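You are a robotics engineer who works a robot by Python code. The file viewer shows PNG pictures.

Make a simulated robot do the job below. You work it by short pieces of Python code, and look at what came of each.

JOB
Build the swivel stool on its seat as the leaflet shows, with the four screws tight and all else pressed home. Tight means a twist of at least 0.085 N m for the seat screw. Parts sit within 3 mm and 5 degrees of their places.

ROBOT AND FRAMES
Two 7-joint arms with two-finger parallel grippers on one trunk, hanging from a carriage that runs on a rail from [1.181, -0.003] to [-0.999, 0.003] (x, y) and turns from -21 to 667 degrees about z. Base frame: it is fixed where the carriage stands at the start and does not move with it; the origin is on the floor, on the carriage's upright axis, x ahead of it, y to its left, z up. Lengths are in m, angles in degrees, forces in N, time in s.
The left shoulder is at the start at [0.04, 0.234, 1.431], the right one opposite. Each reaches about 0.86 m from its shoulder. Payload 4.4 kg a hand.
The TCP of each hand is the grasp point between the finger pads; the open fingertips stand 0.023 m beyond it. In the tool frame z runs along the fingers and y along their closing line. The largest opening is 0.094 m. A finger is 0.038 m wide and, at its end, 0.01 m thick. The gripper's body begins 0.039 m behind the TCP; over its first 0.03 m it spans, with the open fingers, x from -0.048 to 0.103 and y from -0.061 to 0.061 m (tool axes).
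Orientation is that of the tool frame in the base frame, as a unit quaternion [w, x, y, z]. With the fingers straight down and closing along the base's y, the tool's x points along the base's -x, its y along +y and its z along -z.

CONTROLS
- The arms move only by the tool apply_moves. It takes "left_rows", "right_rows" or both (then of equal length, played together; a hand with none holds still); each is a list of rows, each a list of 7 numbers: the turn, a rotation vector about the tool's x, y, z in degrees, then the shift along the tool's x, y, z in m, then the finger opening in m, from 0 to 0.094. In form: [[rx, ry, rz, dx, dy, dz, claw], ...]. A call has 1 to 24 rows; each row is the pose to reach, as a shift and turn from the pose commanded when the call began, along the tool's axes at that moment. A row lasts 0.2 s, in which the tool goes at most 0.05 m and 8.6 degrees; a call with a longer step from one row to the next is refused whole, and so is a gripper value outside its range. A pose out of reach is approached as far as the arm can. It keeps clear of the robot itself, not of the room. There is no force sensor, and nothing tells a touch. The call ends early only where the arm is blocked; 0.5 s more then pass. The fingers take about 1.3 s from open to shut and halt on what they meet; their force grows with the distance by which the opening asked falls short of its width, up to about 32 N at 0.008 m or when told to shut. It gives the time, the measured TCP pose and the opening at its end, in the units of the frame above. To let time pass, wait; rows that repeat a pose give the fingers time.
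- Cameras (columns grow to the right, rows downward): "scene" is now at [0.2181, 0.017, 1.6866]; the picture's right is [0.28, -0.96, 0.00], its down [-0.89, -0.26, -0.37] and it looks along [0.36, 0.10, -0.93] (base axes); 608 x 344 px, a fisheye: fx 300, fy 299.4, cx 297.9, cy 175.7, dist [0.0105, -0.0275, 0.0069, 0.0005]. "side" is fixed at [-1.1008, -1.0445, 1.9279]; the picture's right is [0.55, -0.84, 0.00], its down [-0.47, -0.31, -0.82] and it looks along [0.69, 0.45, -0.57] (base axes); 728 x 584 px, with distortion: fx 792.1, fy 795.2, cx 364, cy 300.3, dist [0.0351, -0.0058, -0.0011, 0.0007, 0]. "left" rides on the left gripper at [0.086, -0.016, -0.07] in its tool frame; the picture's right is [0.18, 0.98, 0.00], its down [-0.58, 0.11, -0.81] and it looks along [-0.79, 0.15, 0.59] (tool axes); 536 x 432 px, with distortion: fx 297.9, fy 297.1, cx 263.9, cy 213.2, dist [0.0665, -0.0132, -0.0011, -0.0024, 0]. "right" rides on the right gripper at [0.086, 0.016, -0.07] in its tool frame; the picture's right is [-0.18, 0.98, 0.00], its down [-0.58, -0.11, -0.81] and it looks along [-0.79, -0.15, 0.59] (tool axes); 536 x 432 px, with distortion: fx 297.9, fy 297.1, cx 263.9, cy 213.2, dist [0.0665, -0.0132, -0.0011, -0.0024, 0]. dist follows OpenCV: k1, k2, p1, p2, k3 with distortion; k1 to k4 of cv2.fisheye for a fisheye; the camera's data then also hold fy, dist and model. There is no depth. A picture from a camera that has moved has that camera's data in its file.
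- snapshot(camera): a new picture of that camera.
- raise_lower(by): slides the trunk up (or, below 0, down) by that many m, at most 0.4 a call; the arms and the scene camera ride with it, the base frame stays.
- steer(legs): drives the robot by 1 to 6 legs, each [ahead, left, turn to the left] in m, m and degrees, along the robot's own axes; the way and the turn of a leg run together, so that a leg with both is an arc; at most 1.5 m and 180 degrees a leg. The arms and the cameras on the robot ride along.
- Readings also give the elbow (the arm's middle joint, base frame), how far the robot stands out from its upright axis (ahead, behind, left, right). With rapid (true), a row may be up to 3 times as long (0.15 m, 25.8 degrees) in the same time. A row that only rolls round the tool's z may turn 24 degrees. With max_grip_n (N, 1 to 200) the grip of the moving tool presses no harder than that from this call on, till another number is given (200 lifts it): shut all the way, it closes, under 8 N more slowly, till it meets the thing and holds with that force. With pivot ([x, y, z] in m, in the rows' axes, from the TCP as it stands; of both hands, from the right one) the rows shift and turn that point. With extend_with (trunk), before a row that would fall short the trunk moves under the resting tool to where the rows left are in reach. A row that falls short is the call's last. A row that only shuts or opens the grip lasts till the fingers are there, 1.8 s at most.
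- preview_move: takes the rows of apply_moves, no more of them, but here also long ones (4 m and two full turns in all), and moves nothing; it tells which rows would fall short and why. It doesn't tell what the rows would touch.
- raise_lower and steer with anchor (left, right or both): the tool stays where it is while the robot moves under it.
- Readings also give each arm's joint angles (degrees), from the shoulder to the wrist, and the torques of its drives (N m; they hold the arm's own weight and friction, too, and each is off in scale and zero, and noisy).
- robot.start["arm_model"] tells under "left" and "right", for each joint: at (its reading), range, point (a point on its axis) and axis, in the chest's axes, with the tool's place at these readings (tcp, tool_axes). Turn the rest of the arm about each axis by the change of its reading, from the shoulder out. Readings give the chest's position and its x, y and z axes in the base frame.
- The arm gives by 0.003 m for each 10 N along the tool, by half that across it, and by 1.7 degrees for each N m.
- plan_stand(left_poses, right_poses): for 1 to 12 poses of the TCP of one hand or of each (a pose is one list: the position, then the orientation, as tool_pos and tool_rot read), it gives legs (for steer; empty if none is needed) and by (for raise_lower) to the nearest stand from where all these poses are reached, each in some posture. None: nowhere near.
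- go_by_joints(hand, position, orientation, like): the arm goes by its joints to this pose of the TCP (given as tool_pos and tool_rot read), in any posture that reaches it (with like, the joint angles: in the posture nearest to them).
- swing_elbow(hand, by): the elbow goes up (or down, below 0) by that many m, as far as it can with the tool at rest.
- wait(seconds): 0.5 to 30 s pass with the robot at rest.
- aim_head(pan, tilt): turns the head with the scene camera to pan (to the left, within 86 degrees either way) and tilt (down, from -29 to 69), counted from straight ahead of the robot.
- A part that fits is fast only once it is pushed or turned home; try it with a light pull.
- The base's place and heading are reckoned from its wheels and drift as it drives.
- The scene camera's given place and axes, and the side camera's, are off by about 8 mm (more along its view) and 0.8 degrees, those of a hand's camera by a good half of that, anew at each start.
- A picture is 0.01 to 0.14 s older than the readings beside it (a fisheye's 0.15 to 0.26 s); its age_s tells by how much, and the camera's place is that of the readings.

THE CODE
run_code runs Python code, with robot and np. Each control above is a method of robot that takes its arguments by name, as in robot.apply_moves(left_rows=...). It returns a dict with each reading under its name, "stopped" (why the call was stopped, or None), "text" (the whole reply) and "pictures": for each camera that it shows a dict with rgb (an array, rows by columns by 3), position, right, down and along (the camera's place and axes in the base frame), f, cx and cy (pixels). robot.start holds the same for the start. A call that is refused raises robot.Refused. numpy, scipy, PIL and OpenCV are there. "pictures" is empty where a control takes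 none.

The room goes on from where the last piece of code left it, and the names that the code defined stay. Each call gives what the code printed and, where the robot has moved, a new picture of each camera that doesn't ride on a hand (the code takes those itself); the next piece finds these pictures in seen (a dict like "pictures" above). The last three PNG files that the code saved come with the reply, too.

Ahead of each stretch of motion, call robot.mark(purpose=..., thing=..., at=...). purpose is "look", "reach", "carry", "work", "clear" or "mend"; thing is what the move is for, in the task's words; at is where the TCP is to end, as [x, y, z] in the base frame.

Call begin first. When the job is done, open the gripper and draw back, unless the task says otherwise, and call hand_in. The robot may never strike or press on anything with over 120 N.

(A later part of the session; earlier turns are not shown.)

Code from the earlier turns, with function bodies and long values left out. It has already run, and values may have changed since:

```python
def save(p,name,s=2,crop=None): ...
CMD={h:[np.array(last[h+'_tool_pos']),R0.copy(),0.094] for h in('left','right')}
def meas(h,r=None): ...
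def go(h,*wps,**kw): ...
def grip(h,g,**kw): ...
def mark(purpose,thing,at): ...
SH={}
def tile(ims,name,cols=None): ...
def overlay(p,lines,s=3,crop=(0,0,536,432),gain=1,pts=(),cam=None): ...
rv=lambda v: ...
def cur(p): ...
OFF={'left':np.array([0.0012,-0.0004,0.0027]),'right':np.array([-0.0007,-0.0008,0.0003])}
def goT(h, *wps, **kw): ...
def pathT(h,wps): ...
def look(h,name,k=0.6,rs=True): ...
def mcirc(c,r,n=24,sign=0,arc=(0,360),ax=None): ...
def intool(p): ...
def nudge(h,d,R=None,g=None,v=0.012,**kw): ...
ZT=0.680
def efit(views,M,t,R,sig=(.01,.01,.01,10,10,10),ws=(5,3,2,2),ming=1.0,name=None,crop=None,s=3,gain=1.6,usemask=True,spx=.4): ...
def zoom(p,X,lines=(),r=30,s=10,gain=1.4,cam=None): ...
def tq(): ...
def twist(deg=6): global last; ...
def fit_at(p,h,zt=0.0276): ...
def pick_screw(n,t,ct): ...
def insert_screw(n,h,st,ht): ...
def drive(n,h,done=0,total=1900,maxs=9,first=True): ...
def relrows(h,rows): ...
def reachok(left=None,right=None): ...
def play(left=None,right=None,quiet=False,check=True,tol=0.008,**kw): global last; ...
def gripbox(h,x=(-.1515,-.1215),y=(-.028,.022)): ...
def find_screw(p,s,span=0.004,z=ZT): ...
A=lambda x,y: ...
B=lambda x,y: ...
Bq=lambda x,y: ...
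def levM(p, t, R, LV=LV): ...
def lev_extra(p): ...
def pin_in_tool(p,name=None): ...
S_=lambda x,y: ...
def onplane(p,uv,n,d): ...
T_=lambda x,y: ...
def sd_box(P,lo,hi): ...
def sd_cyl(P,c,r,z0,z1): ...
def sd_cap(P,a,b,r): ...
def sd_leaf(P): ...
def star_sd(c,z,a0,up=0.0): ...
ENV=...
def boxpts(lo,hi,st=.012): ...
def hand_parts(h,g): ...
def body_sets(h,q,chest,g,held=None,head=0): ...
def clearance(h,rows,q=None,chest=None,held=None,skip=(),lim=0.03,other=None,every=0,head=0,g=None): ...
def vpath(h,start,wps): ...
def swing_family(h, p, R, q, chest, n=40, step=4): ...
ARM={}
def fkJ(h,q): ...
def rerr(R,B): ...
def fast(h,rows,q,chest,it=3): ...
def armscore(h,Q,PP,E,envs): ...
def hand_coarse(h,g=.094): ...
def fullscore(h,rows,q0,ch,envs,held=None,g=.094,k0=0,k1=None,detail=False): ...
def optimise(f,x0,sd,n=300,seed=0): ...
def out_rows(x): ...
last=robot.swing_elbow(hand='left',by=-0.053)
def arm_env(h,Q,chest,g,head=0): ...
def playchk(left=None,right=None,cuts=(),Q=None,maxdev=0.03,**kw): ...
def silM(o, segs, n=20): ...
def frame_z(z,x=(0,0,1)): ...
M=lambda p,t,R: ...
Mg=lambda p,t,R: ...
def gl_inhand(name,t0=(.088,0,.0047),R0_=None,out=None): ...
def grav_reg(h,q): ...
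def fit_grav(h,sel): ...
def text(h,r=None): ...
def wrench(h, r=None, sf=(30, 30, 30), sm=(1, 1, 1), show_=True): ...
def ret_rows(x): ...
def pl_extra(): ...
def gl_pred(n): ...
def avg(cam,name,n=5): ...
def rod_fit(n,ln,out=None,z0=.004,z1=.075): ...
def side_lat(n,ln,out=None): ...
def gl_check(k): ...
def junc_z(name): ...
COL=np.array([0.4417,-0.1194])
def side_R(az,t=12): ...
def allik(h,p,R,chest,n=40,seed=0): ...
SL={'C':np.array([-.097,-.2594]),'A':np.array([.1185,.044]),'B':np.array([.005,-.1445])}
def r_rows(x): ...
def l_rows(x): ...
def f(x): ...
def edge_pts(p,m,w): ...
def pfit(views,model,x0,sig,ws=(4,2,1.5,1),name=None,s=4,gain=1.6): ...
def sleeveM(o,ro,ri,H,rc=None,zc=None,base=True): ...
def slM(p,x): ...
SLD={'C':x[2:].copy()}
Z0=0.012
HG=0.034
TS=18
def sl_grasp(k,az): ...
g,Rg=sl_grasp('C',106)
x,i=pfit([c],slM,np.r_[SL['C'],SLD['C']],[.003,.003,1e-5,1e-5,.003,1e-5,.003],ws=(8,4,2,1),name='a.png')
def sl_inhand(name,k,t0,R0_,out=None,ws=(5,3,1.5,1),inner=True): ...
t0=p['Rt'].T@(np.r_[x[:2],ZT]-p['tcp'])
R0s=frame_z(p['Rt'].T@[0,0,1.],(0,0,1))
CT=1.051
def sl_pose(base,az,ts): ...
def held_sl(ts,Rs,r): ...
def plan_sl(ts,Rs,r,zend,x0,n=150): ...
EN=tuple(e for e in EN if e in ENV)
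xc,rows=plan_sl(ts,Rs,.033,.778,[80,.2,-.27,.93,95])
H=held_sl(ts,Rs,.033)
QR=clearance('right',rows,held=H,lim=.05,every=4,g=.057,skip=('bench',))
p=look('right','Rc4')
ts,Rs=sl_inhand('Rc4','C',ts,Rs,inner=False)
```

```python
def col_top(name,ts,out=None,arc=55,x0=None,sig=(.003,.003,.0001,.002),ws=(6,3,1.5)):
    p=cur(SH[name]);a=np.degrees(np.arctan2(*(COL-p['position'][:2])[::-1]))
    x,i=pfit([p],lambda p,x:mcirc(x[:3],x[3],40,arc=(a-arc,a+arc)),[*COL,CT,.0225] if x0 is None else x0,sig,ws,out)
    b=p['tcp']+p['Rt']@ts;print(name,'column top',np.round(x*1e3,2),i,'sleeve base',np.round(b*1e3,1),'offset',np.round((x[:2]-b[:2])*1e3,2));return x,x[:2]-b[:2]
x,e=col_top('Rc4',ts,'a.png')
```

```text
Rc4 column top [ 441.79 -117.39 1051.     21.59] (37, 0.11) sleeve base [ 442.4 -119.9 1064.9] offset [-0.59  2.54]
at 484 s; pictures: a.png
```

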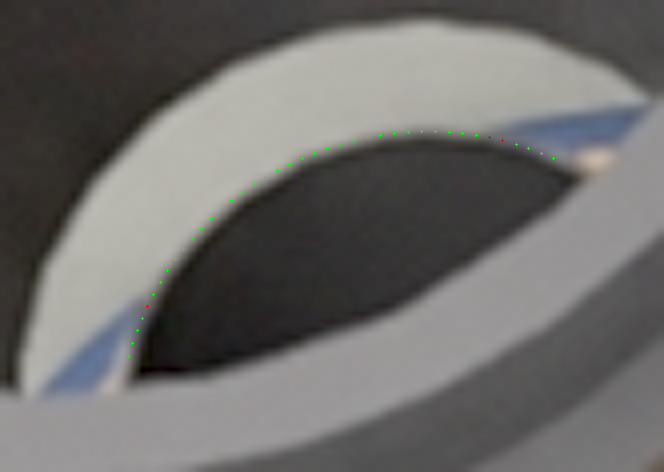

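```python
def upright(R,Rs):
    a=R@Rs[:,2];return rv(np.cross(a,[0,0,1.]))@R
Rs=frame_z(Rs[:,2]*.5+R0s[:,2]*.5,(0,0,1));Rg=upright(SH['Rc4']['Rt'],Rs)
b=SH['Rc4']['tcp']+SH['Rc4']['Rt']@ts;tgt=np.r_[b[:2]+[-.0004,.0017],CT-.05]-Rg@ts;d=tgt-SH['Rc4']['tcp']
go('right',(CMD['right'][0]+d*[1,1,.15],Rg,None,.008),(CMD['right'][0]+d,None,None,.012));wrench('right')
p=look('right','Rc5',.5,False);x,e=col_top('Rc5',ts,'a.png',arc=130,x0=x,sig=(.003,.003,.003,.002))
```

```text
right pos [ 0.44   -0.1285  1.0374] err [0.8 2.4 1. ] rot [-0.   0.1 -0. ] grip 0.0562 q [27.6, 50.1, -55.7, 108.5, 115.7, -30.9, 108.4] elb [0.1766, -0.5074, 1.1413] tq [12.51, 7.12, 7.8, 4.66, 0.48, 0.39, -0.06]
t 485.9 chest [0.0008, 0.0003, 1.363] stopped None
right F [-0.6  0.7  0.3] M [-0.32 -0.01 -0.19] sd [1.41 1.16 0.94 0.27 0.09 0.24]
Rc5 tcp [ 0.4393 -0.1292  1.0383] off [0.1 1.8 1.9] cam-meas [-1.4 -1.3  1.7] rot [-0.05 -0.03  0.04]
Rc5 column top [ 441.81 -117.55 1051.34   22.54] (26, 0.17) sleeve base [ 441.6 -118.2 1000.4] offset [0.19 0.67]
at 486 s; pictures: scene, side, a.png
```

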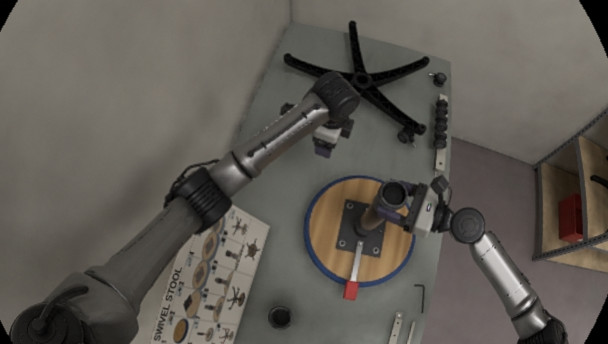

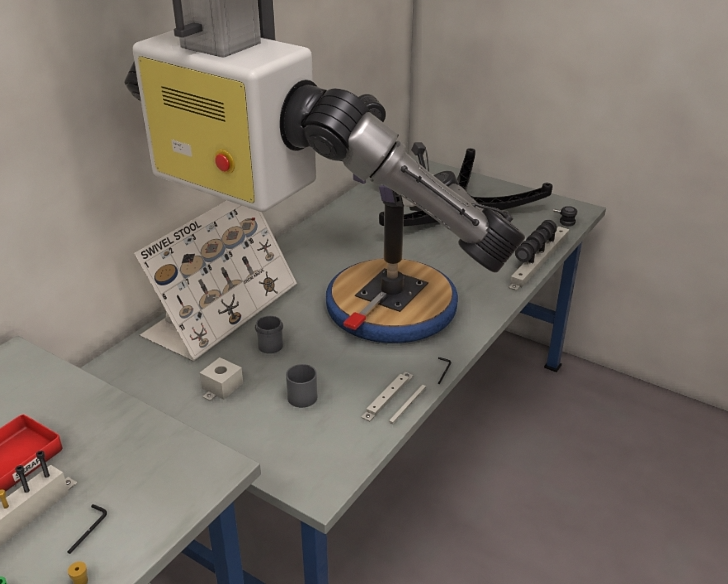

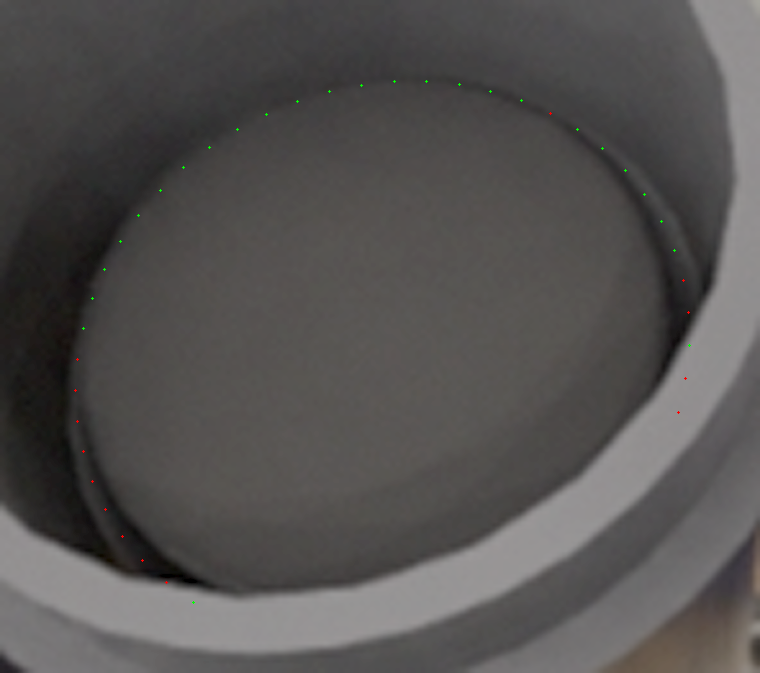

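```python
nudge('right',(0.0001,0.0002,-0.105),v=0.022,tol=.012);w=wrench('right')
if np.linalg.norm(w[:3])<6:
    nudge('right',(0,-0.0004,-0.113),v=0.022,tol=.012);w=wrench('right')
p=look('right','Rc6',.5,False);print(p['tcp']+p['Rt']@ts);save(p,'a.png',1.5)
tile([zoom(avg('side','Sc6',3),[*COL,.83],[],50,8,1.6)],'b.png')
```

```text
right pos [ 0.4393 -0.1298  0.9323] err [0.  0.9 0.9] rot [-0.  -0.1 -0.1] grip 0.0562 q [18.8, 40.7, -51.0, 92.3, 120.9, -37.0, 89.3] elb [0.1553, -0.46, 1.0848] tq [11.09, 5.35, 5.48, 6.5, 0.48, 0.0, -0.03]
t 487.7 chest [0.0008, -0.0002, 1.3631] stopped None
right F [ 2.8 -2.7 -1. ] M [0.37 0.04 0.49] sd [1.46 0.94 1.14 0.26 0.09 0.24]
right pos [ 0.4399 -0.1285  0.8198] err [0.6 2.6 1.4] rot [ 0.  -0.  -0.2] grip 0.0562 q [15.7, 28.4, -46.7, 67.6, 126.0, -47.2, 68.6] elb [0.1544, -0.3948, 1.0401] tq [11.19, 3.51, 3.78, 5.93, 0.49, -0.48, -0.05]
t 489.5 chest [-0.0003, -0.0004, 1.3622] stopped None
right F [ 1.3 -2.6 -0.8] M [ 0.42 -0.08  0.1 ] sd [1.63 0.75 1.65 0.29 0.08 0.27]
Rc6 tcp [ 0.4398 -0.13    0.8195] off [0.5 1.1 1.1] cam-meas [-0.2 -3.  -0.6] rot [-0.07 -0.11 -0.05]
[ 0.4422 -0.1191  0.7816]
at 490 s; pictures: scene, side, a.png, b.png
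```

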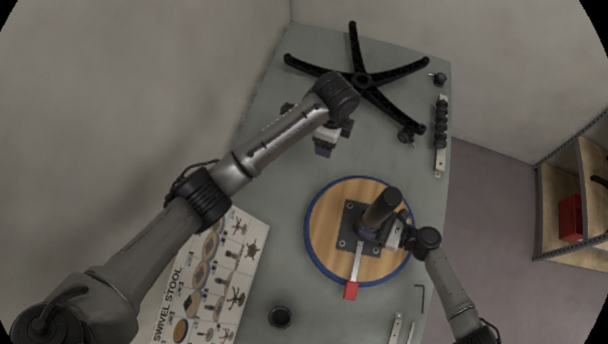

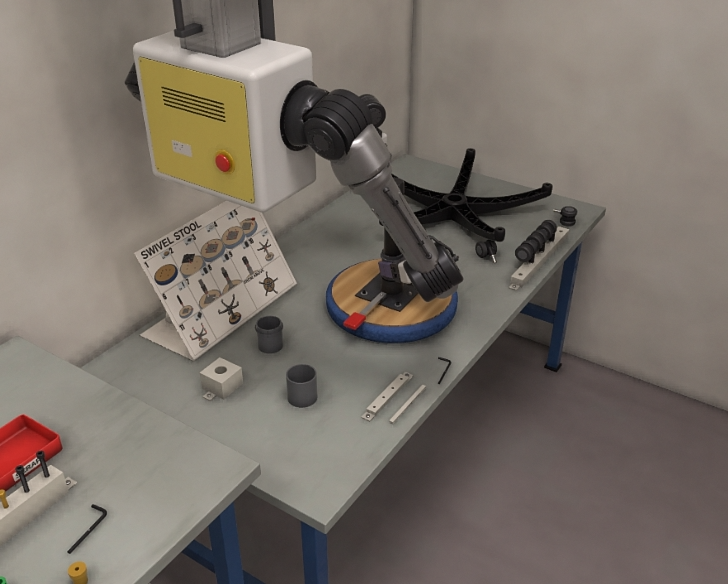

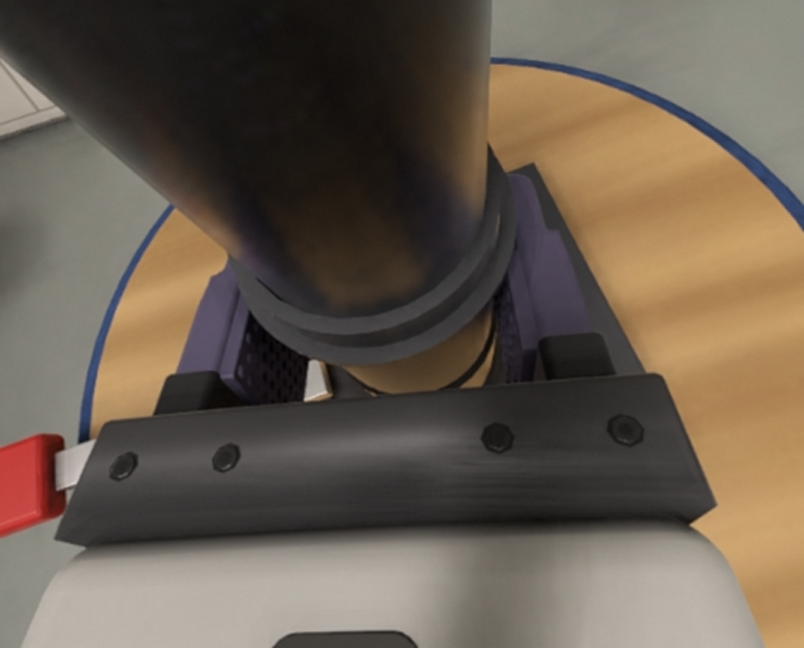

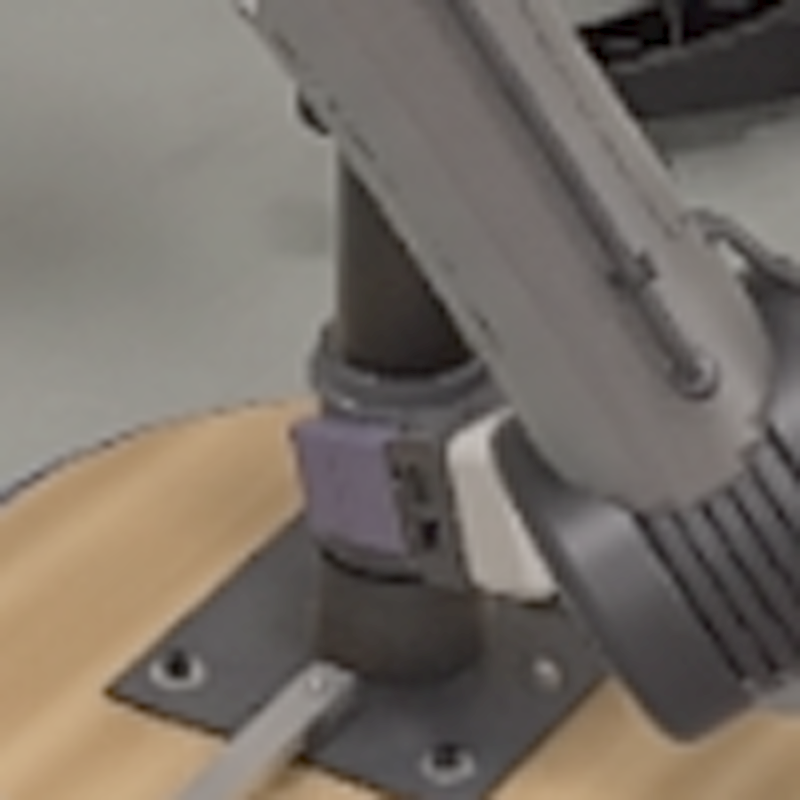

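```python
def press(h,first,target=22,k=3000.,n=4,w0=0):
    w=None;d=first
    for j in range(n):
        nudge(h,(0,0,-d),v=0.004,tol=.04,quiet=True);w=wrench(h,show_=False);m=meas(h)[0]
        print('  press: z %.4f err'%m[2],np.round((m-CMD[h][0])*1e3,1),'F',np.round(w[:3],1))
        if w[2]-w0>target-3: break
        d=min(max((target-(w[2]-w0))/k,.0015),.006)
    return w
def pull(h,off,extra=0.0025):
    z=meas(h)[0][2];nudge(h,(0,0,z-CMD[h][0][2]-off+extra),v=0.005,tol=.04,quiet=True);w=wrench(h,show_=False);m=meas(h)[0]
    print('  pull: rose %.1f mm, err'%((m[2]-z)*1e3),np.round((m-CMD[h][0])*1e3,1),'F',np.round(w[:3],1));return m[2]-z,w
mark('work','smallest sleeve',(0.44,-0.13,0.816))
press('right',0.009,20)
p=look('right','Rc7',0,False);print(p['tcp']+p['Rt']@ts)
pull('right',0.0014,0.002)
p=look('right','Rc8',0,False);print(p['tcp']+p['Rt']@ts)
tile([overlay(SH[n],[],4,(190,190,370,290),1.5) for n in('Rc6','Rc7','Rc8')],'a.png',1)
```

```text
press: z 0.8157 err [0.5 0.9 6.3] F [-7.9 -3.8 15.9]
  press: z 0.8156 err [0.5 0.9 7.7] F [-9.8 -4.1 20.2]
Rc7 tcp [ 0.44   -0.1299  0.8158] off [0.7 1.3 7.9] cam-meas [0.4 0.7 0.3] rot [0.15 0.07 0.05]
[ 0.4423 -0.1188  0.7779]
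  pull: rose 2.5 mm, err [0.4 2.  1.9] F [ 0.4 -2.1 -2.8]
Rc8 tcp [ 0.44   -0.1299  0.8182] off [0.7 1.3 2. ] cam-meas [ 0.5 -1.5  0.3] rot [-0.01  0.06  0.03]
[ 0.4422 -0.1189  0.7803]
at 492 s; pictures: scene, side, a.png
```

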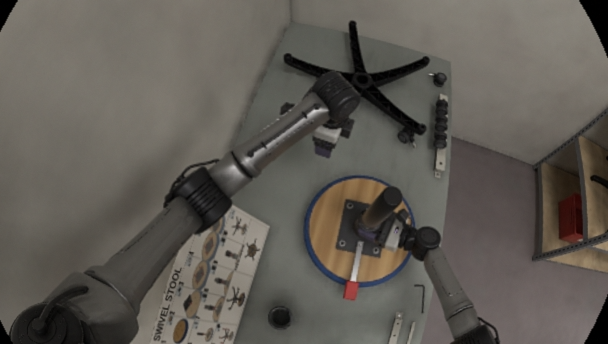

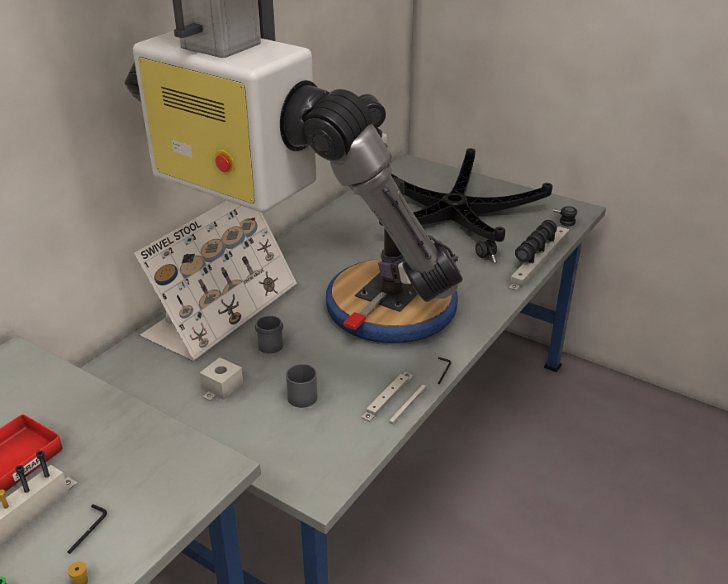

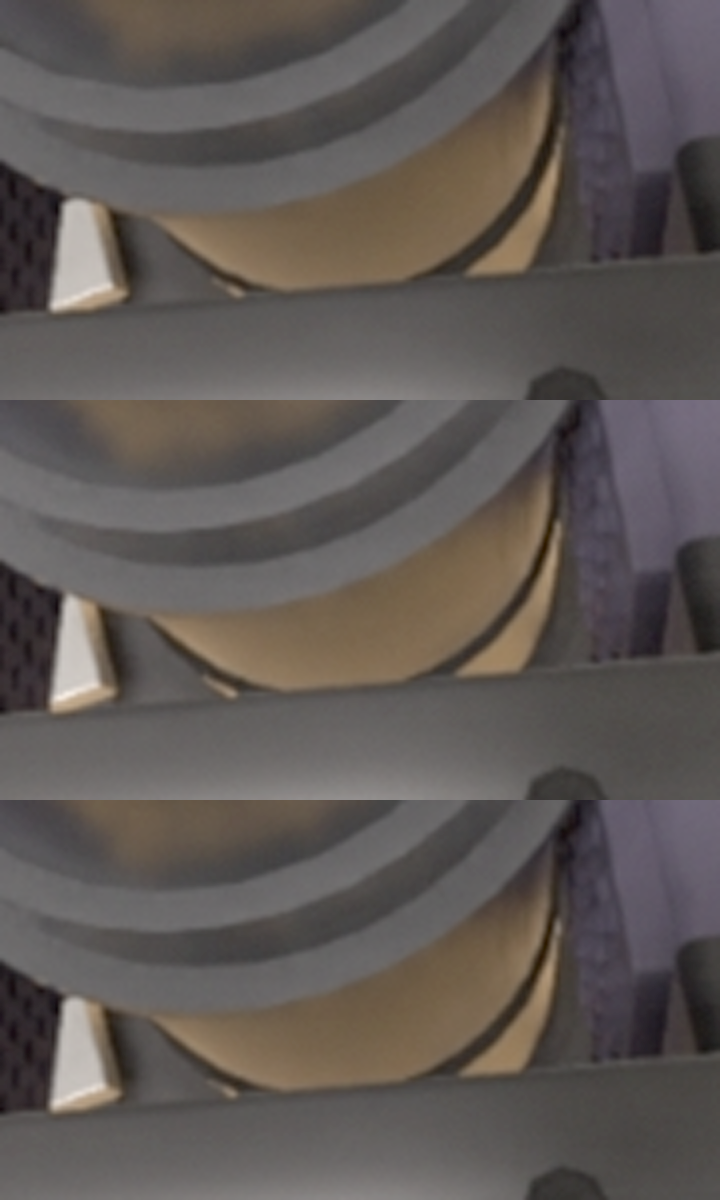

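```python
mark('mend','smallest sleeve',(0.44,-0.129,1.10))
P1=CMD['right'][0].copy()
go('right',(P1+[0,.0004,.17],None,None,.03),(P1+[0,.0006,.282],None,None,.03),quiet=True,tol=.012);wrench('right')
p=look('right','Rc9',0,False);x,e=col_top('Rc9',ts)
if np.linalg.norm(e)<.0035:
    mark('work','smallest sleeve',(0.44,-0.13,0.816))
    go('right',(P1+[0,.0006,.22],None,None,.016),(P1+[0,0,.003],None,None,.026),quiet=True,tol=.012);wrench('right')
    press('right',0.012,24);p=look('right','Rc10',0,False);print(p['tcp']+p['Rt']@ts)
    pull('right',0.0016,0.0018)
```

```text
right F [-1.   0.6  1.2] M [-0.55  0.05 -0.32] sd [1.41 1.28 0.87 0.26 0.09 0.26]
Rc9 tcp [ 0.4393 -0.1305  1.0998] off [ 0.  -0.   1.6] cam-meas [1.2 0.7 0.7] rot [-0.09  0.    0.04]
Rc9 column top [ 442.21 -118.26 1051.     21.48] (38, 0.12) sleeve base [ 441.6 -119.6 1061.9] offset [0.63 1.37]
right F [ 1.4 -3.  -0.4] M [0.48 0.01 0.26] sd [1.62 0.75 1.63 0.28 0.08 0.27]
  press: z 0.8162 err [0.7 0.5 9. ] F [-9.5 -3.8 22.8]
Rc10 tcp [ 0.4402 -0.1302  0.8163] off [0.9 0.9 9.1] cam-meas [0.4 0.8 0.3] rot [ 0.24 -0.06  0.11]
[ 0.4425 -0.1191  0.7785]
  pull: rose 2.7 mm, err [1.1 1.4 2.5] F [ 1.  -2.1 -2. ]
at 500 s; pictures: scene, side
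```

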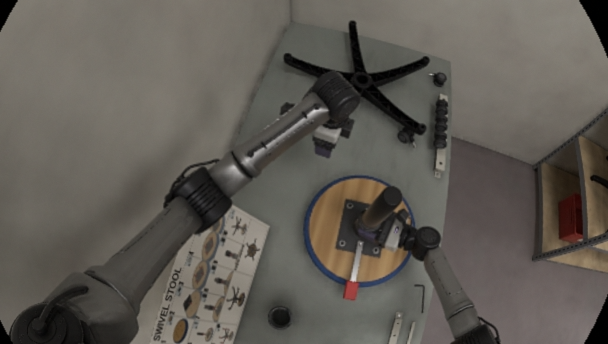

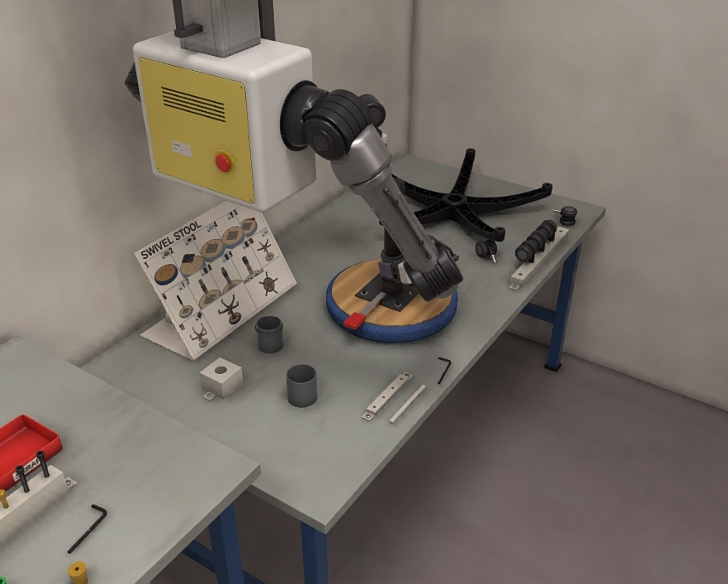

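```python
nudge('right',(0,0,-0.0052),v=0.003,tol=.02,quiet=True);wrench('right');print(meas('right')[0])
mark('clear','smallest sleeve',CMD['right'][0]-CMD['right'][1][:,2]*.06)
grip('right',0.092,quiet=True,tol=.02)
ENV['col']=lambda P:np.minimum(sd_cyl(P,COL,.025,.77,1.053),sd_cyl(P,COL,.032,.77,.85))
def plan_to_sleeve(k,x0,n=150):
    qR=np.array(last['right_joint angles']);ch=np.array(last['chest position']);Pn=CMD['right'][0]+OFF['right'];Rn=CMD['right'][1]
    def rows_(x):
        g,Rg=sl_grasp(k,x[0]);return pathT('right',[(Pn-Rn[:,2]*.06,None,None,.03),(x[1:4],side_R(x[4],TS),None),(g-Rg[:,2]*.085+[0,0,.004],Rg,.094,.035)])
    def f(x):
        rows=rows_(x);r=fullscore('right',rows,qR,ch,[e for e in EN if e in ENV],k0=4,detail=True);g,Rg=sl_grasp(k,x[0])
        r2=fullscore('right',[(g,Rg)],r[4][-1],ch,[e for e in EN if e in ENV and e!=k],detail=True)
        return r[0]+min(r2[1],.03)+min(r2[2],25)*.001+min(r[2],25)*.001-len(rows)*.0007
    x,b=optimise(f,x0,[6,.03,.03,.02,6],n);print(round(b,3),np.round(x,3));return x,rows_(x)
xa,rows=plan_to_sleeve('A',[92,.22,-.20,.85,88]);QR=clearance('right',rows,lim=.04,every=4)
g,Rg=sl_grasp('A',xa[0]);clearance('right',[(g,Rg,.094)],QR[-1],lim=.04);print(reachok(None,rows))
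```

```text
right F [-0.3 -2.8  1.4] M [ 0.61 -0.12  0.08] sd [1.64 0.74 1.68 0.29 0.08 0.27]
[ 0.4398 -0.1301  0.8149]
0.128 [91.889  0.142 -0.123  0.835 91.286]
3 [  8.  37. -45.  78. 128. -48.  67.] elb [ 0.11 -0.44  1.06] short 0.0
7 [ -8.  44. -49.  97. 124. -40.  62.] elb [ 0.02 -0.48  1.08] short 0.0
11 [-13.  34. -54.  89. 119. -38.  54.] elb [-0.01 -0.43  1.04] short 0.0
13 [-12.  28. -54.  81. 119. -39.  50.] elb [-0.01 -0.39  1.02] short 0.0
right 14 rows; end q [-12.  28. -54.  81. 119. -39.  50.] elb [-0.01 -0.39  1.02] short 0.000 margin [ 52.  51.  93.  44.  35.  65. 105.] max step 6.0
   close: [('finger', 'col', 7, 3), ('cam', 'col', 13, 0), ('body', 'col', 18, 0), ('finger', 'boss', 19, 0), ('body', 'lever', 19, 11), ('finger', 'lever', 24, 11), ('body', 'B', 26, 12), ('conn', 'plate', 34, 0), ('conn', 'bench', 35, 13), ('finger', 'B', 38, 11)]
right 1 rows; end q [ -9.  17. -57.  70. 117. -37.  47.] elb [-0.   -0.32  1.  ] short 0.000 margin [ 57.  40.  90.  68.  47.  78. 125.] max step 0
   close: [('body', 'A', 6, 0), ('conn', 'bench', 6, 0), ('finger', 'A', 11, 0), ('finger', 'bench', 12, 0), ('body', 'bench', 23, 0), ('conn', 'A', 28, 0), ('wrist', 'lever', 30, 0), ('wrist', 'B', 30, 0), ('wrist', 'bench', 31, 0), ('fore', 'B', 32, 0)]
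(True, 'every row is in reach')
at 502 s; pictures: scene, side
```

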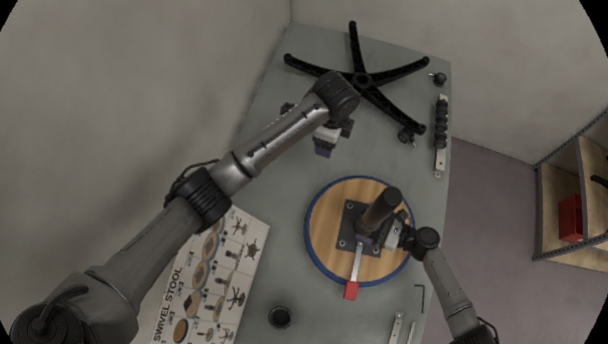

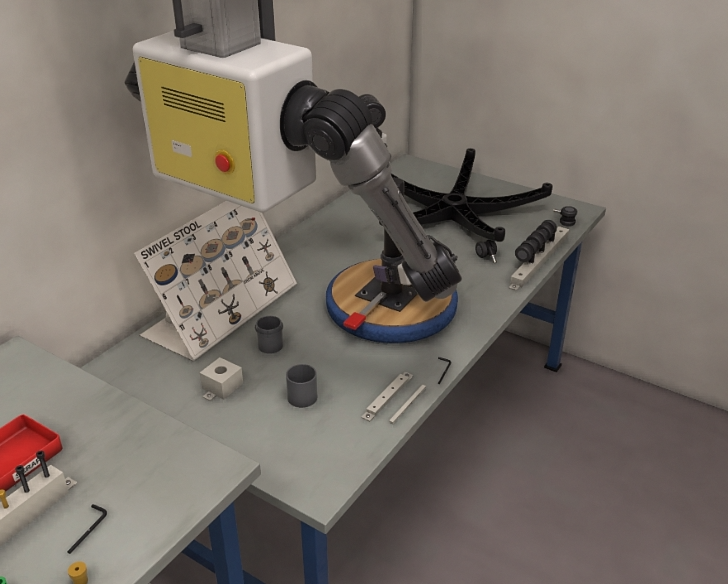

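```python
Pn=CMD['right'][0]+OFF['right'];Rn=CMD['right'][1];g,Rg=sl_grasp('A',92)
rows=pathT('right',[(Pn-Rn[:,2]*.082,None,None,.03),((.135,-.13,.845),side_R(91,TS),None),(g-Rg[:,2]*.085+[0,0,.004],Rg,.094,.035)]);QR=clearance('right',rows,lim=.03)
mark('reach','middle sleeve',g);play(None,rows,tol=.012)
p=look('right','Ra1')
x,i=pfit([cur(p)],slM,[*SL['A'],.032,.029,.0725,.0355,.0628],[.003,.003,.002,.002,.002,.002,.003],ws=(5,3,1.5,1),name='a.png');print(np.round(x*1e3,2),i)
```

```text
right 15 rows; end q [-12.  28. -54.  81. 119. -39.  50.] elb [-0.01 -0.39  1.02] short 0.000 margin [ 51.  51.  93.  41.  34.  64. 105.] max step 6.0
   close: [('cam', 'col', 13, 0), ('finger', 'col', 14, 0), ('body', 'col', 18, 0), ('finger', 'boss', 19, 0), ('body', 'lever', 22, 12), ('body', 'B', 25, 13), ('finger', 'lever', 27, 12)]
right pos [ 0.1225 -0.0455  0.7468] err [1.1 4.2 0.6] rot [ 0.2  0.1 -0.2] grip 0.0923 q [-11.9, 28.1, -54.3, 81.0, 119.1, -38.7, 49.8] elb [-0.0129, -0.3908, 1.0218] tq [0.87, 3.29, 0.81, 5.83, 0.28, -0.46, -0.03]
t 505.0 chest [-0.0006, 0.0, 1.3625] stopped None
Ra1 tcp [ 0.1226 -0.046   0.747 ] off [1.2 3.7 0.8] cam-meas [ 0.1 -1.   0.3] rot [ 0.13  0.12 -0.18]
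[118.45  44.59  31.97  28.86  72.18  35.52  62.22] (117, 0.11)
at 505 s; pictures: scene, side, a.png
```

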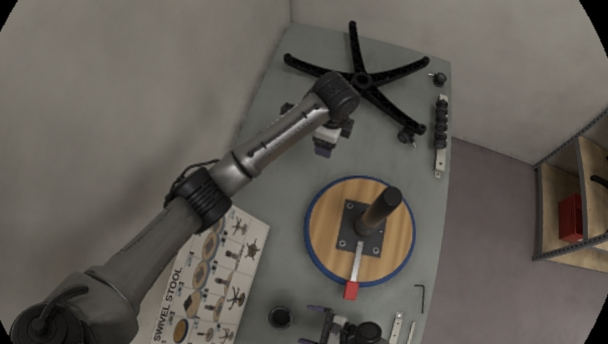

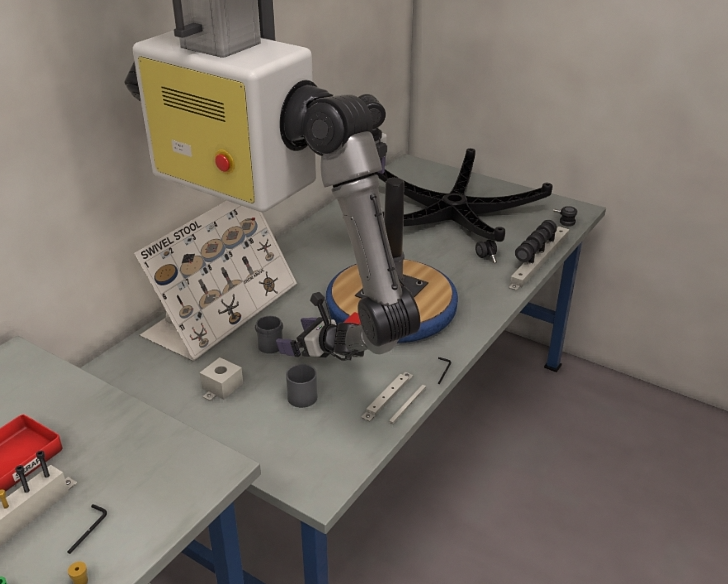

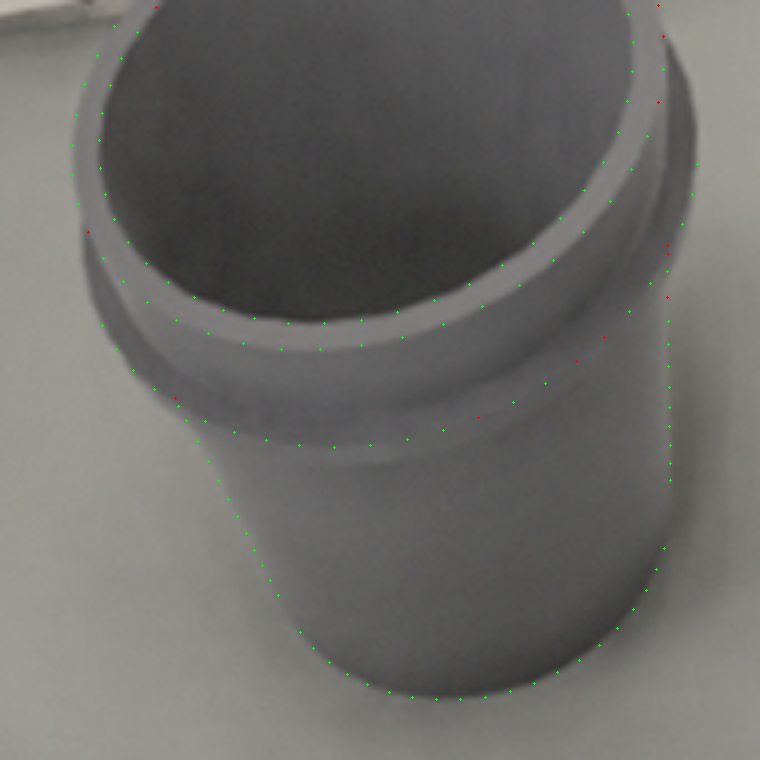

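```python
def take_sleeve(k,az,n,x,endz):
    SLD[k]=x[2:].copy();SL[k]=x[:2].copy();g,Rg=sl_grasp(k,az)
    goT('right',(g-Rg[:,2]*.035+[0,0,.002],Rg,None,.025),(g,None,None,.015),quiet=True);wrench('right')
    p=look('right',n+'2');sg=np.array([.003,.003,1e-5,1e-5,.003,1e-5,.003])[:len(x)]
    x,i=pfit([cur(p)],slM,x,sg,ws=(8,4,2,1));v=p['Rt'].T@(np.r_[x[:2],ZT+HG]-p['tcp']);print(np.round(x*1e3,2),i,'in tool',np.round(v*1e3,1))
    if np.abs(v-[0,0,Z0]).max()>.003 or i[1]>.3: save(p,'a.png',1.5);raise RuntimeError('check')
    grip('right',0.0,quiet=True);print('grip',last['right_gripper_width'])
    t0=p['Rt'].T@(np.r_[x[:2],ZT]-p['tcp']);R0s=frame_z(p['Rt'].T@[0,0,1.],(0,0,1));return t0,R0s,g
t0,R0s,g=take_sleeve('A',92,'Ra',x,0.84)
mark('carry','middle sleeve',(COL[0],COL[1]-.012,0.878))
goT('right',(g+[0.002,-.01,.07],None,None,.03))
look('right','Ra3');ts,Rs=sl_inhand('Ra3','A',t0,R0s,'a.png');print(t0)
ENV.pop('A');EN=tuple(e for e in EN if e in ENV);COL=np.array([.4421,-.1183])
xc,rows=plan_sl(ts,Rs,.036,.84,[80,.24,-.12,.95,88]);H=held_sl(ts,Rs,.036)
QR=clearance('right',rows,held=H,lim=.05,every=4,g=.064,skip=('bench',));print(reachok(None,rows))
```

```text
right F [-0.3  0.3 -3. ] M [ 0.97 -0.1  -0.19] sd [0.85 1.06 1.95 0.33 0.08 0.2 ]
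Ra2 tcp [0.1193 0.0328 0.719 ] off [1.3 2.4 2.5] cam-meas [-1.3 -2.5  0.7] rot [-0.19 -0.56 -0.12]
[119.02  44.62  31.97  28.86  72.4   35.52  62.63] (123, 0.15) in tool [-1.1  0.1 12.9]
grip 0.0624
right pos [0.1229 0.0241 0.7868] err [3.1 3.5 1.1] rot [ 0.1  0.1 -0.1] grip 0.0624 q [-7.6, 26.6, -64.2, 89.8, 109.6, -26.4, 64.0] elb [0.0067, -0.3766, 1.0173] tq [0.5, 0.48, 1.15, 6.67, 0.38, -0.42, -0.09]
t 509.2 chest [-0.0005, -0.0002, 1.3624] stopped None
Ra3 tcp [0.1223 0.0238 0.7878] off [2.5 3.2 2. ] cam-meas [-1.2 -0.6  2. ] rot [-0.05  0.06 -0.01]
Ra3 base in tool [-32.84  -0.11  23.67] lean from 18 deg: 0.12 sideways 0.05 126 0.19
[-0.0334 -0.0002  0.0235]
0.151 [ 78.328   0.155  -0.169   0.856 106.828]
3 [ -5.  45. -60. 100. 117. -42.  62.] elb [ 0.03 -0.48  1.08] short 0.0
7 [  1.  58. -52. 111. 125. -45.  72.] elb [ 0.06 -0.54  1.14] short 0.0
11 [ 15.  63. -47. 119. 127. -38.  95.] elb [ 0.11 -0.56  1.19] short 0.0
15 [ 33.  57. -54. 118. 114. -32. 120.] elb [ 0.18 -0.53  1.18] short 0.0
17 [ 33.  55. -56. 116. 112. -31. 121.] elb [ 0.19 -0.52  1.17] short 0.0
right 18 rows; end q [ 33.  55. -56. 116. 112. -31. 121.] elb [ 0.19 -0.52  1.17] short 0.000 margin [58. 52. 83. 25. 36. 66. 50.] max step 7.0
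   close: [('held', 'col', 0, 17), ('finger', 'col', 25, 17), ('body', 'lever', 49, 1)]
(True, 'every row is in reach')
at 509 s; pictures: scene, side, a.png
```

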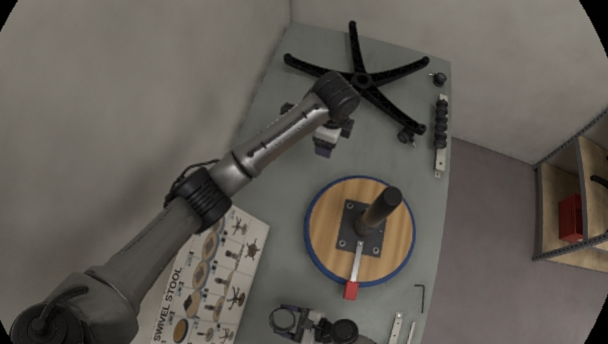

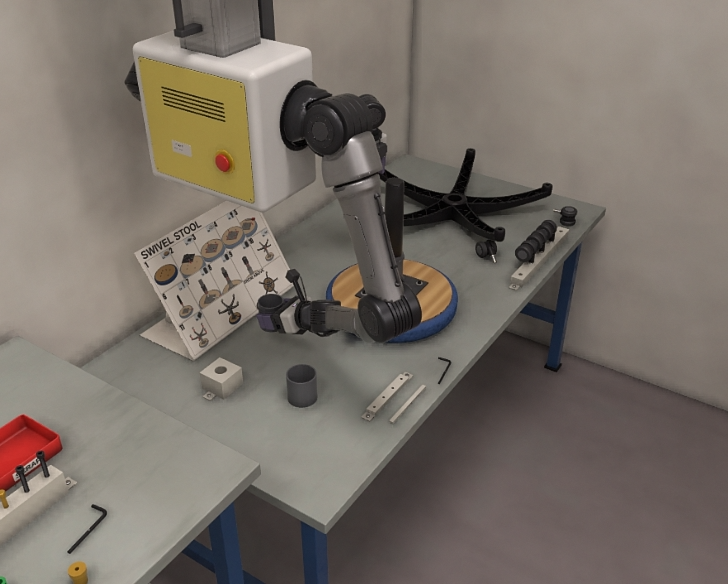

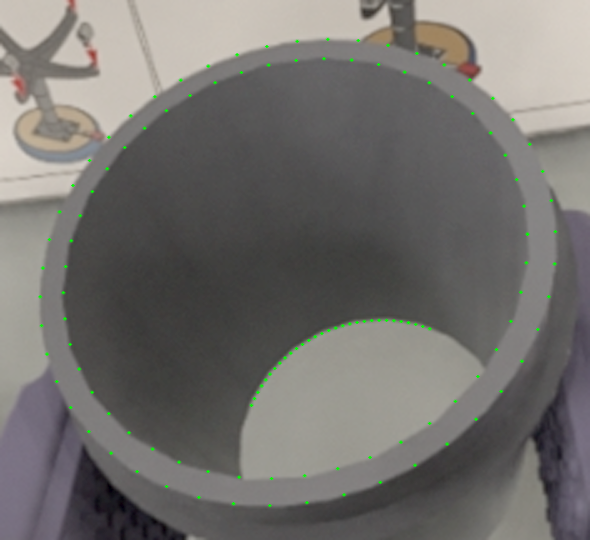

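```python
def carry_sleeve(via,az,ts,Rs,r):
    e,Rg=sl_pose([*COL,CT+.015],az,ts);H=held_sl(ts,Rs,r)
    rows=pathT('right',[via,(e+[0,0,.022]-Rg[:,2]*[1,1,0]*.06-[.03,0,0],Rg,None),(e+[0,0,.012],None,None,.03),(e,None,None,.015)])
    clearance('right',rows[:-4],held=H,lim=.04,g=.064,skip=('bench',));return rows
def thread_sleeve(n,k,ts,Rs,zb):
    p=look('right',n+'4');ts,Rs2=sl_inhand(n+'4',k,ts,Rs,inner=False);x,e=col_top(n+'4',ts,sig=(.003,.003,.0001,.0003),x0=[*COL,CT,.0218])
    if np.linalg.norm(e)>.006: raise RuntimeError('check')
    Rg=upright(p['Rt'],Rs);d=np.r_[x[:2],CT]-Rg@ts-p['tcp'];P=CMD['right'][0]
    go('right',(P+d+[0,0,.004],Rg,None,.01),(P+d+[0,0,-.03],None,None,.015),(P+d+[0,-.0008,zb-CT],None,None,.028),tol=.012);wrench('right')
    p=look('right',n+'5',.5,False);print('base',p['tcp']+p['Rt']@ts);return ts
rows=carry_sleeve(((.25,-.11,.95),side_R(86,TS),None),78,ts,Rs,.036);play(None,rows,tol=.012)
ts=thread_sleeve('Ra','A',ts,Rs,0.856);save(SH['Ra5'],'a.png',2.5)
```

```text
right 12 rows; end q [ 25.  65. -49. 123. 121. -31. 113.] elb [ 0.13 -0.56  1.21] short 0.000 margin [59. 51. 83. 19. 43. 84. 59.] max step 6.0
   close: [('held', 'col', 28, 10), ('finger', 'col', 33, 10)]
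right pos [ 0.4407 -0.1291  1.1029] err [3.  4.2 0.4] rot [-0.   0.5  0. ] grip 0.0624 q [33.6, 53.5, -55.4, 115.5, 110.3, -31.5, 122.7] elb [0.1877, -0.5217, 1.1687] tq [13.32, 7.01, 7.97, 4.29, 0.25, 0.66, -0.03]
t 512.8 chest [-0.0006, -0.0001, 1.3627] stopped None
Ra4 tcp [ 0.4411 -0.1298  1.1025] off [ 3.4  3.6 -0.1] cam-meas [ 0.7 -1.3 -0.9] rot [-0.15  0.47  0.02]
Ra4 base in tool [-32.79  -0.07  23.37] lean from 18 deg: -0.01 sideways 0.04 91 0.1
Ra4 column top [ 441.31 -117.98 1051.     21.58] (37, 0.15) sleeve base [ 443.2 -118.  1064. ] offset [-1.87  0.03]
right pos [ 0.4401 -0.1295  0.894 ] err [ 4.6  4.6 -0.5] rot [ 0.2 -0.   0.1] grip 0.0624 q [16.6, 36.5, -48.5, 84.7, 121.6, -40.9, 82.9] elb [0.1493, -0.4388, 1.0658] tq [12.12, 6.48, 5.66, 5.85, 0.49, 0.06, -0.01]
t 515.4 chest [-0.0008, -0.0006, 1.3626] stopped None
right F [ 1.1 -0.3 -1.9] M [ 0.53 -0.08  0.3 ] sd [1.51 0.87 1.26 0.26 0.08 0.25]
Ra5 tcp [ 0.4401 -0.1302  0.8941] off [ 4.6  3.9 -0.4] cam-meas [-0.1 -1.4  0.2] rot [ 0.09 -0.07  0.11]
base [ 0.4426 -0.1184  0.8557]
at 515 s; pictures: scene, side, a.png
```

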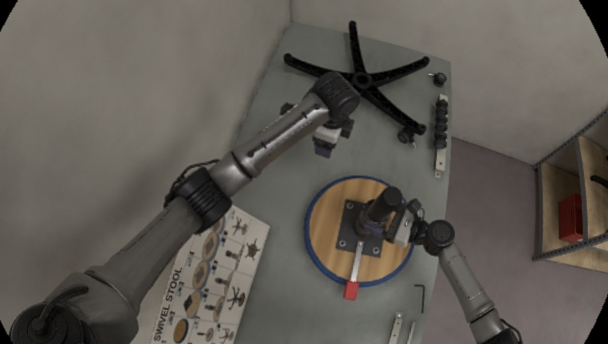

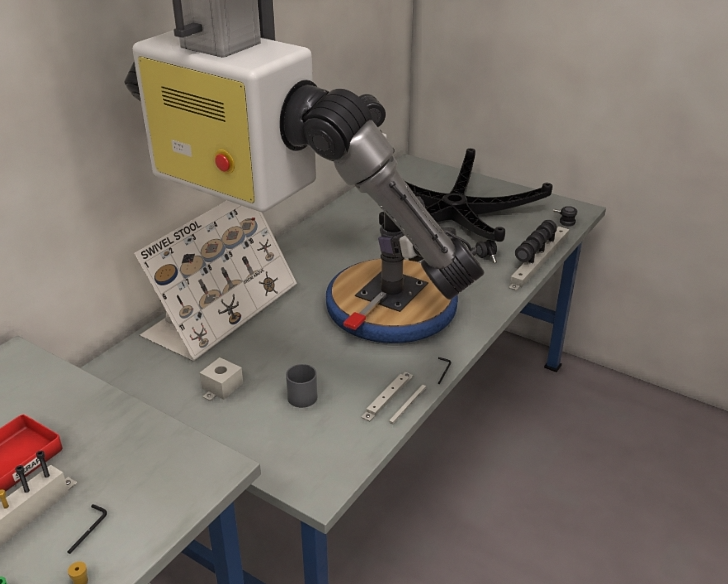

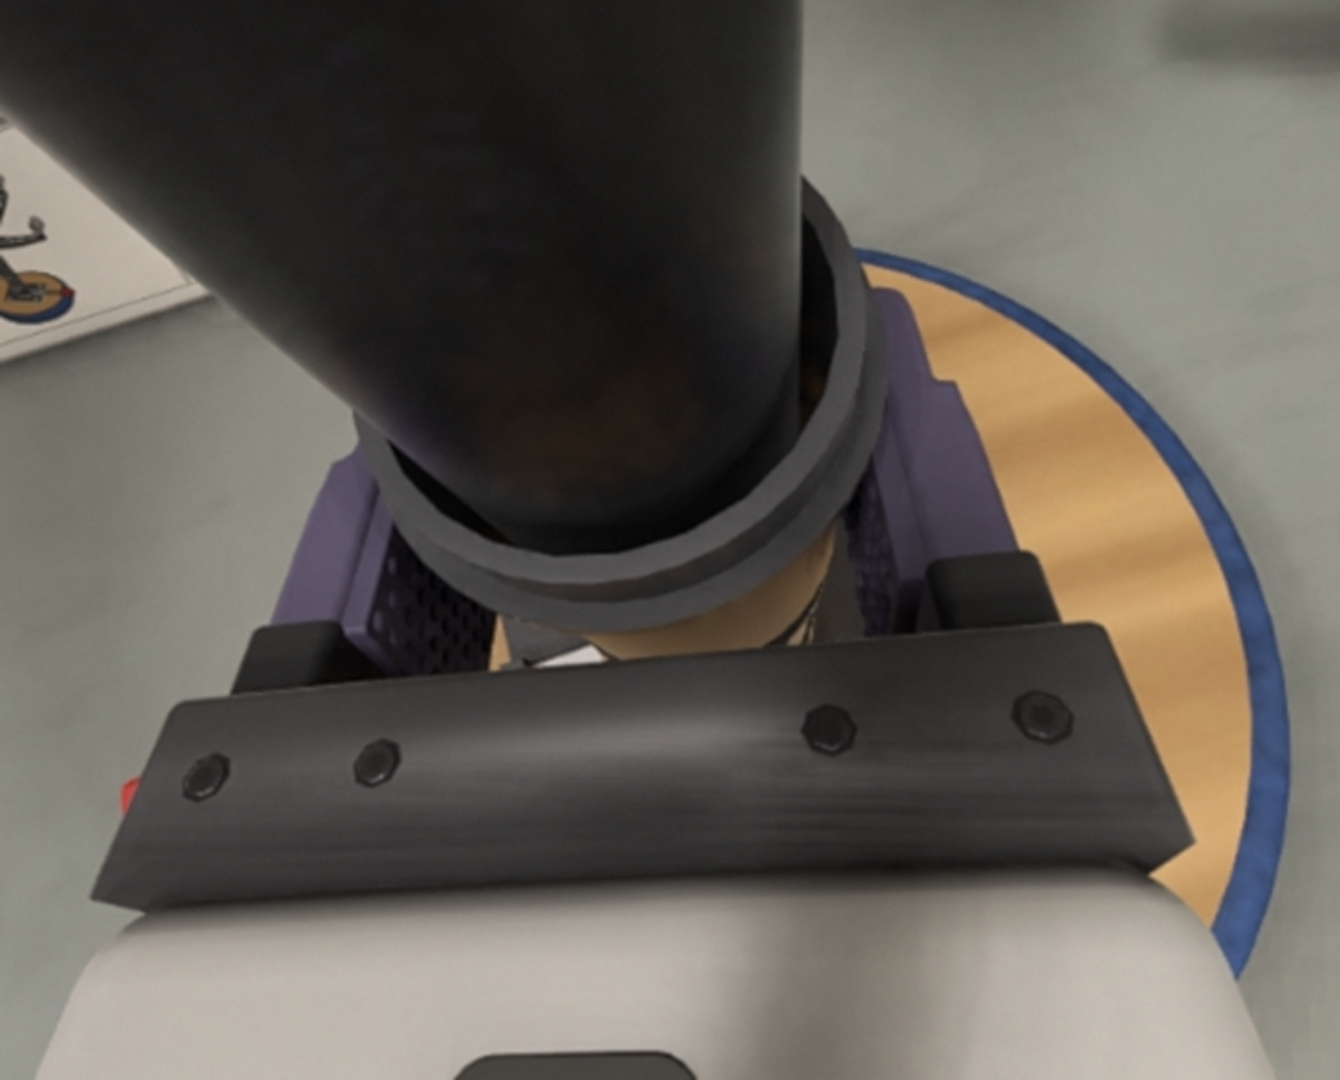

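```python
def col_off(name,ts,Rs,r=.0245,out=None):
    p=SH[name];q=intool(p);Rv=frame_z(p['Rt'].T@[0,0,1.],(0,0,1))
    M=lambda pp,t,R:silM(R.T@(pp['position']-t),[(.078,r,.105,r)],30)
    t,R,i=efit([q],M,ts,Rv,sig=(.003,.003,.003,.05,.05,.05),ws=(10,5,2,1.5),usemask=False,name=out,s=1.6,ming=3)
    v=p['Rt']@(t-ts);print(name,'column minus sleeve base (world)',np.round(v[:2]*1e3,2),i['n'],i['med']);return v[:2]
tsC=np.array([-.0327,-.0001,.0222])
for n in ('Rc6','Rc7','Rc10'): col_off(n,tsC,Rs)
e=col_off('Ra5',ts,Rs,out='a.png')
print(np.degrees((SH['Ra5']['Rt']@Rs[:,2])[:2]))
tile([zoom(avg('side','Sa5',4),[*COL,.85],[],30,12,1.8),zoom(avg('scene','Ca5',4),[*COL,.88],[],30,12,1.8)],'b.png')
```

```text
Rc6 column minus sleeve base (world) [ 0.39 -1.46] 53 0.06
Rc7 column minus sleeve base (world) [ 0.02 -1.84] 58 0.11
Rc10 column minus sleeve base (world) [-0.39 -1.88] 52 0.1
Ra5 column minus sleeve base (world) [-0.72 -1.88] 54 0.1
[-0.0731 -0.0913]
at 515 s; pictures: a.png, b.png
```

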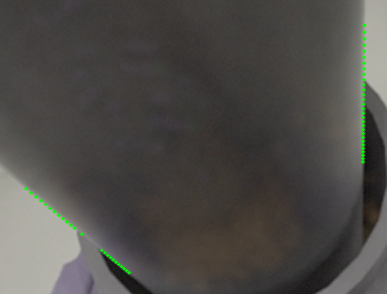

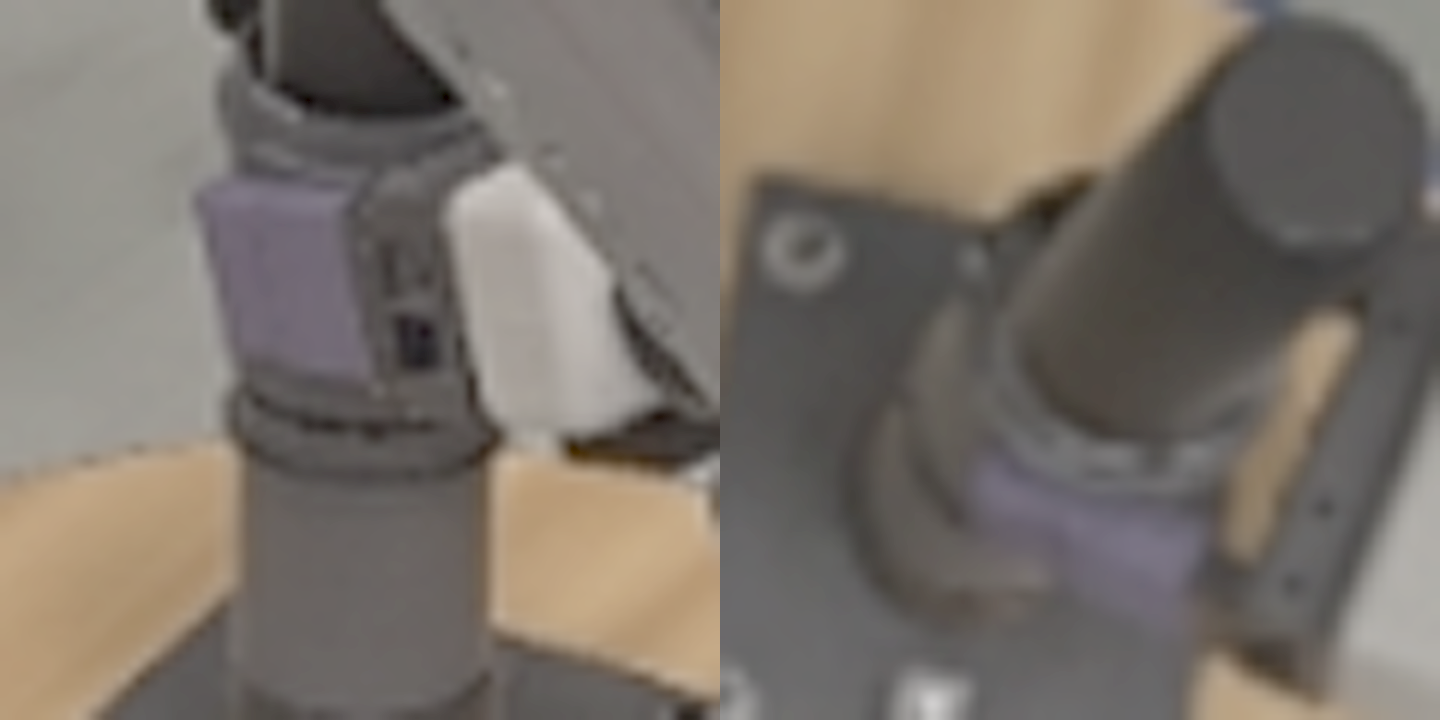

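```python
nudge('right',(-0.0005,-0.0004,-0.003),v=0.003,quiet=True)
nudge('right',(0,0,-0.0065),v=0.003,tol=.02);w=wrench('right')
p=look('right','Ra6',0,False);print('base',p['tcp']+p['Rt']@ts);e=col_off('Ra6',ts,Rs,.025)
```

```text
right pos [ 0.4405 -0.1293  0.8848] err [ 5.5  5.2 -0.2] rot [ 0.1 -0.1  0.1] grip 0.0624 q [16.3, 35.6, -48.2, 83.0, 121.8, -41.6, 81.5] elb [0.1487, -0.4335, 1.0636] tq [11.28, 5.42, 5.97, 5.39, 0.65, -0.12, -0.07]
t 517.3 chest [-0.0008, -0.0007, 1.3626] stopped None
right F [-0.5 -0.2  0.9] M [-0.23  0.03 -0.04] sd [1.52 0.85 1.29 0.26 0.08 0.25]
Ra6 tcp [ 0.4405 -0.1299  0.8852] off [5.5 4.6 0.2] cam-meas [ 0.  -1.2  0.8] rot [ 0.18 -0.07  0.11]
base [ 0.443  -0.118   0.8468]
Ra6 column minus sleeve base (world) [-0.11 -1.24] 57 0.1
at 517 s; pictures: scene, side
```

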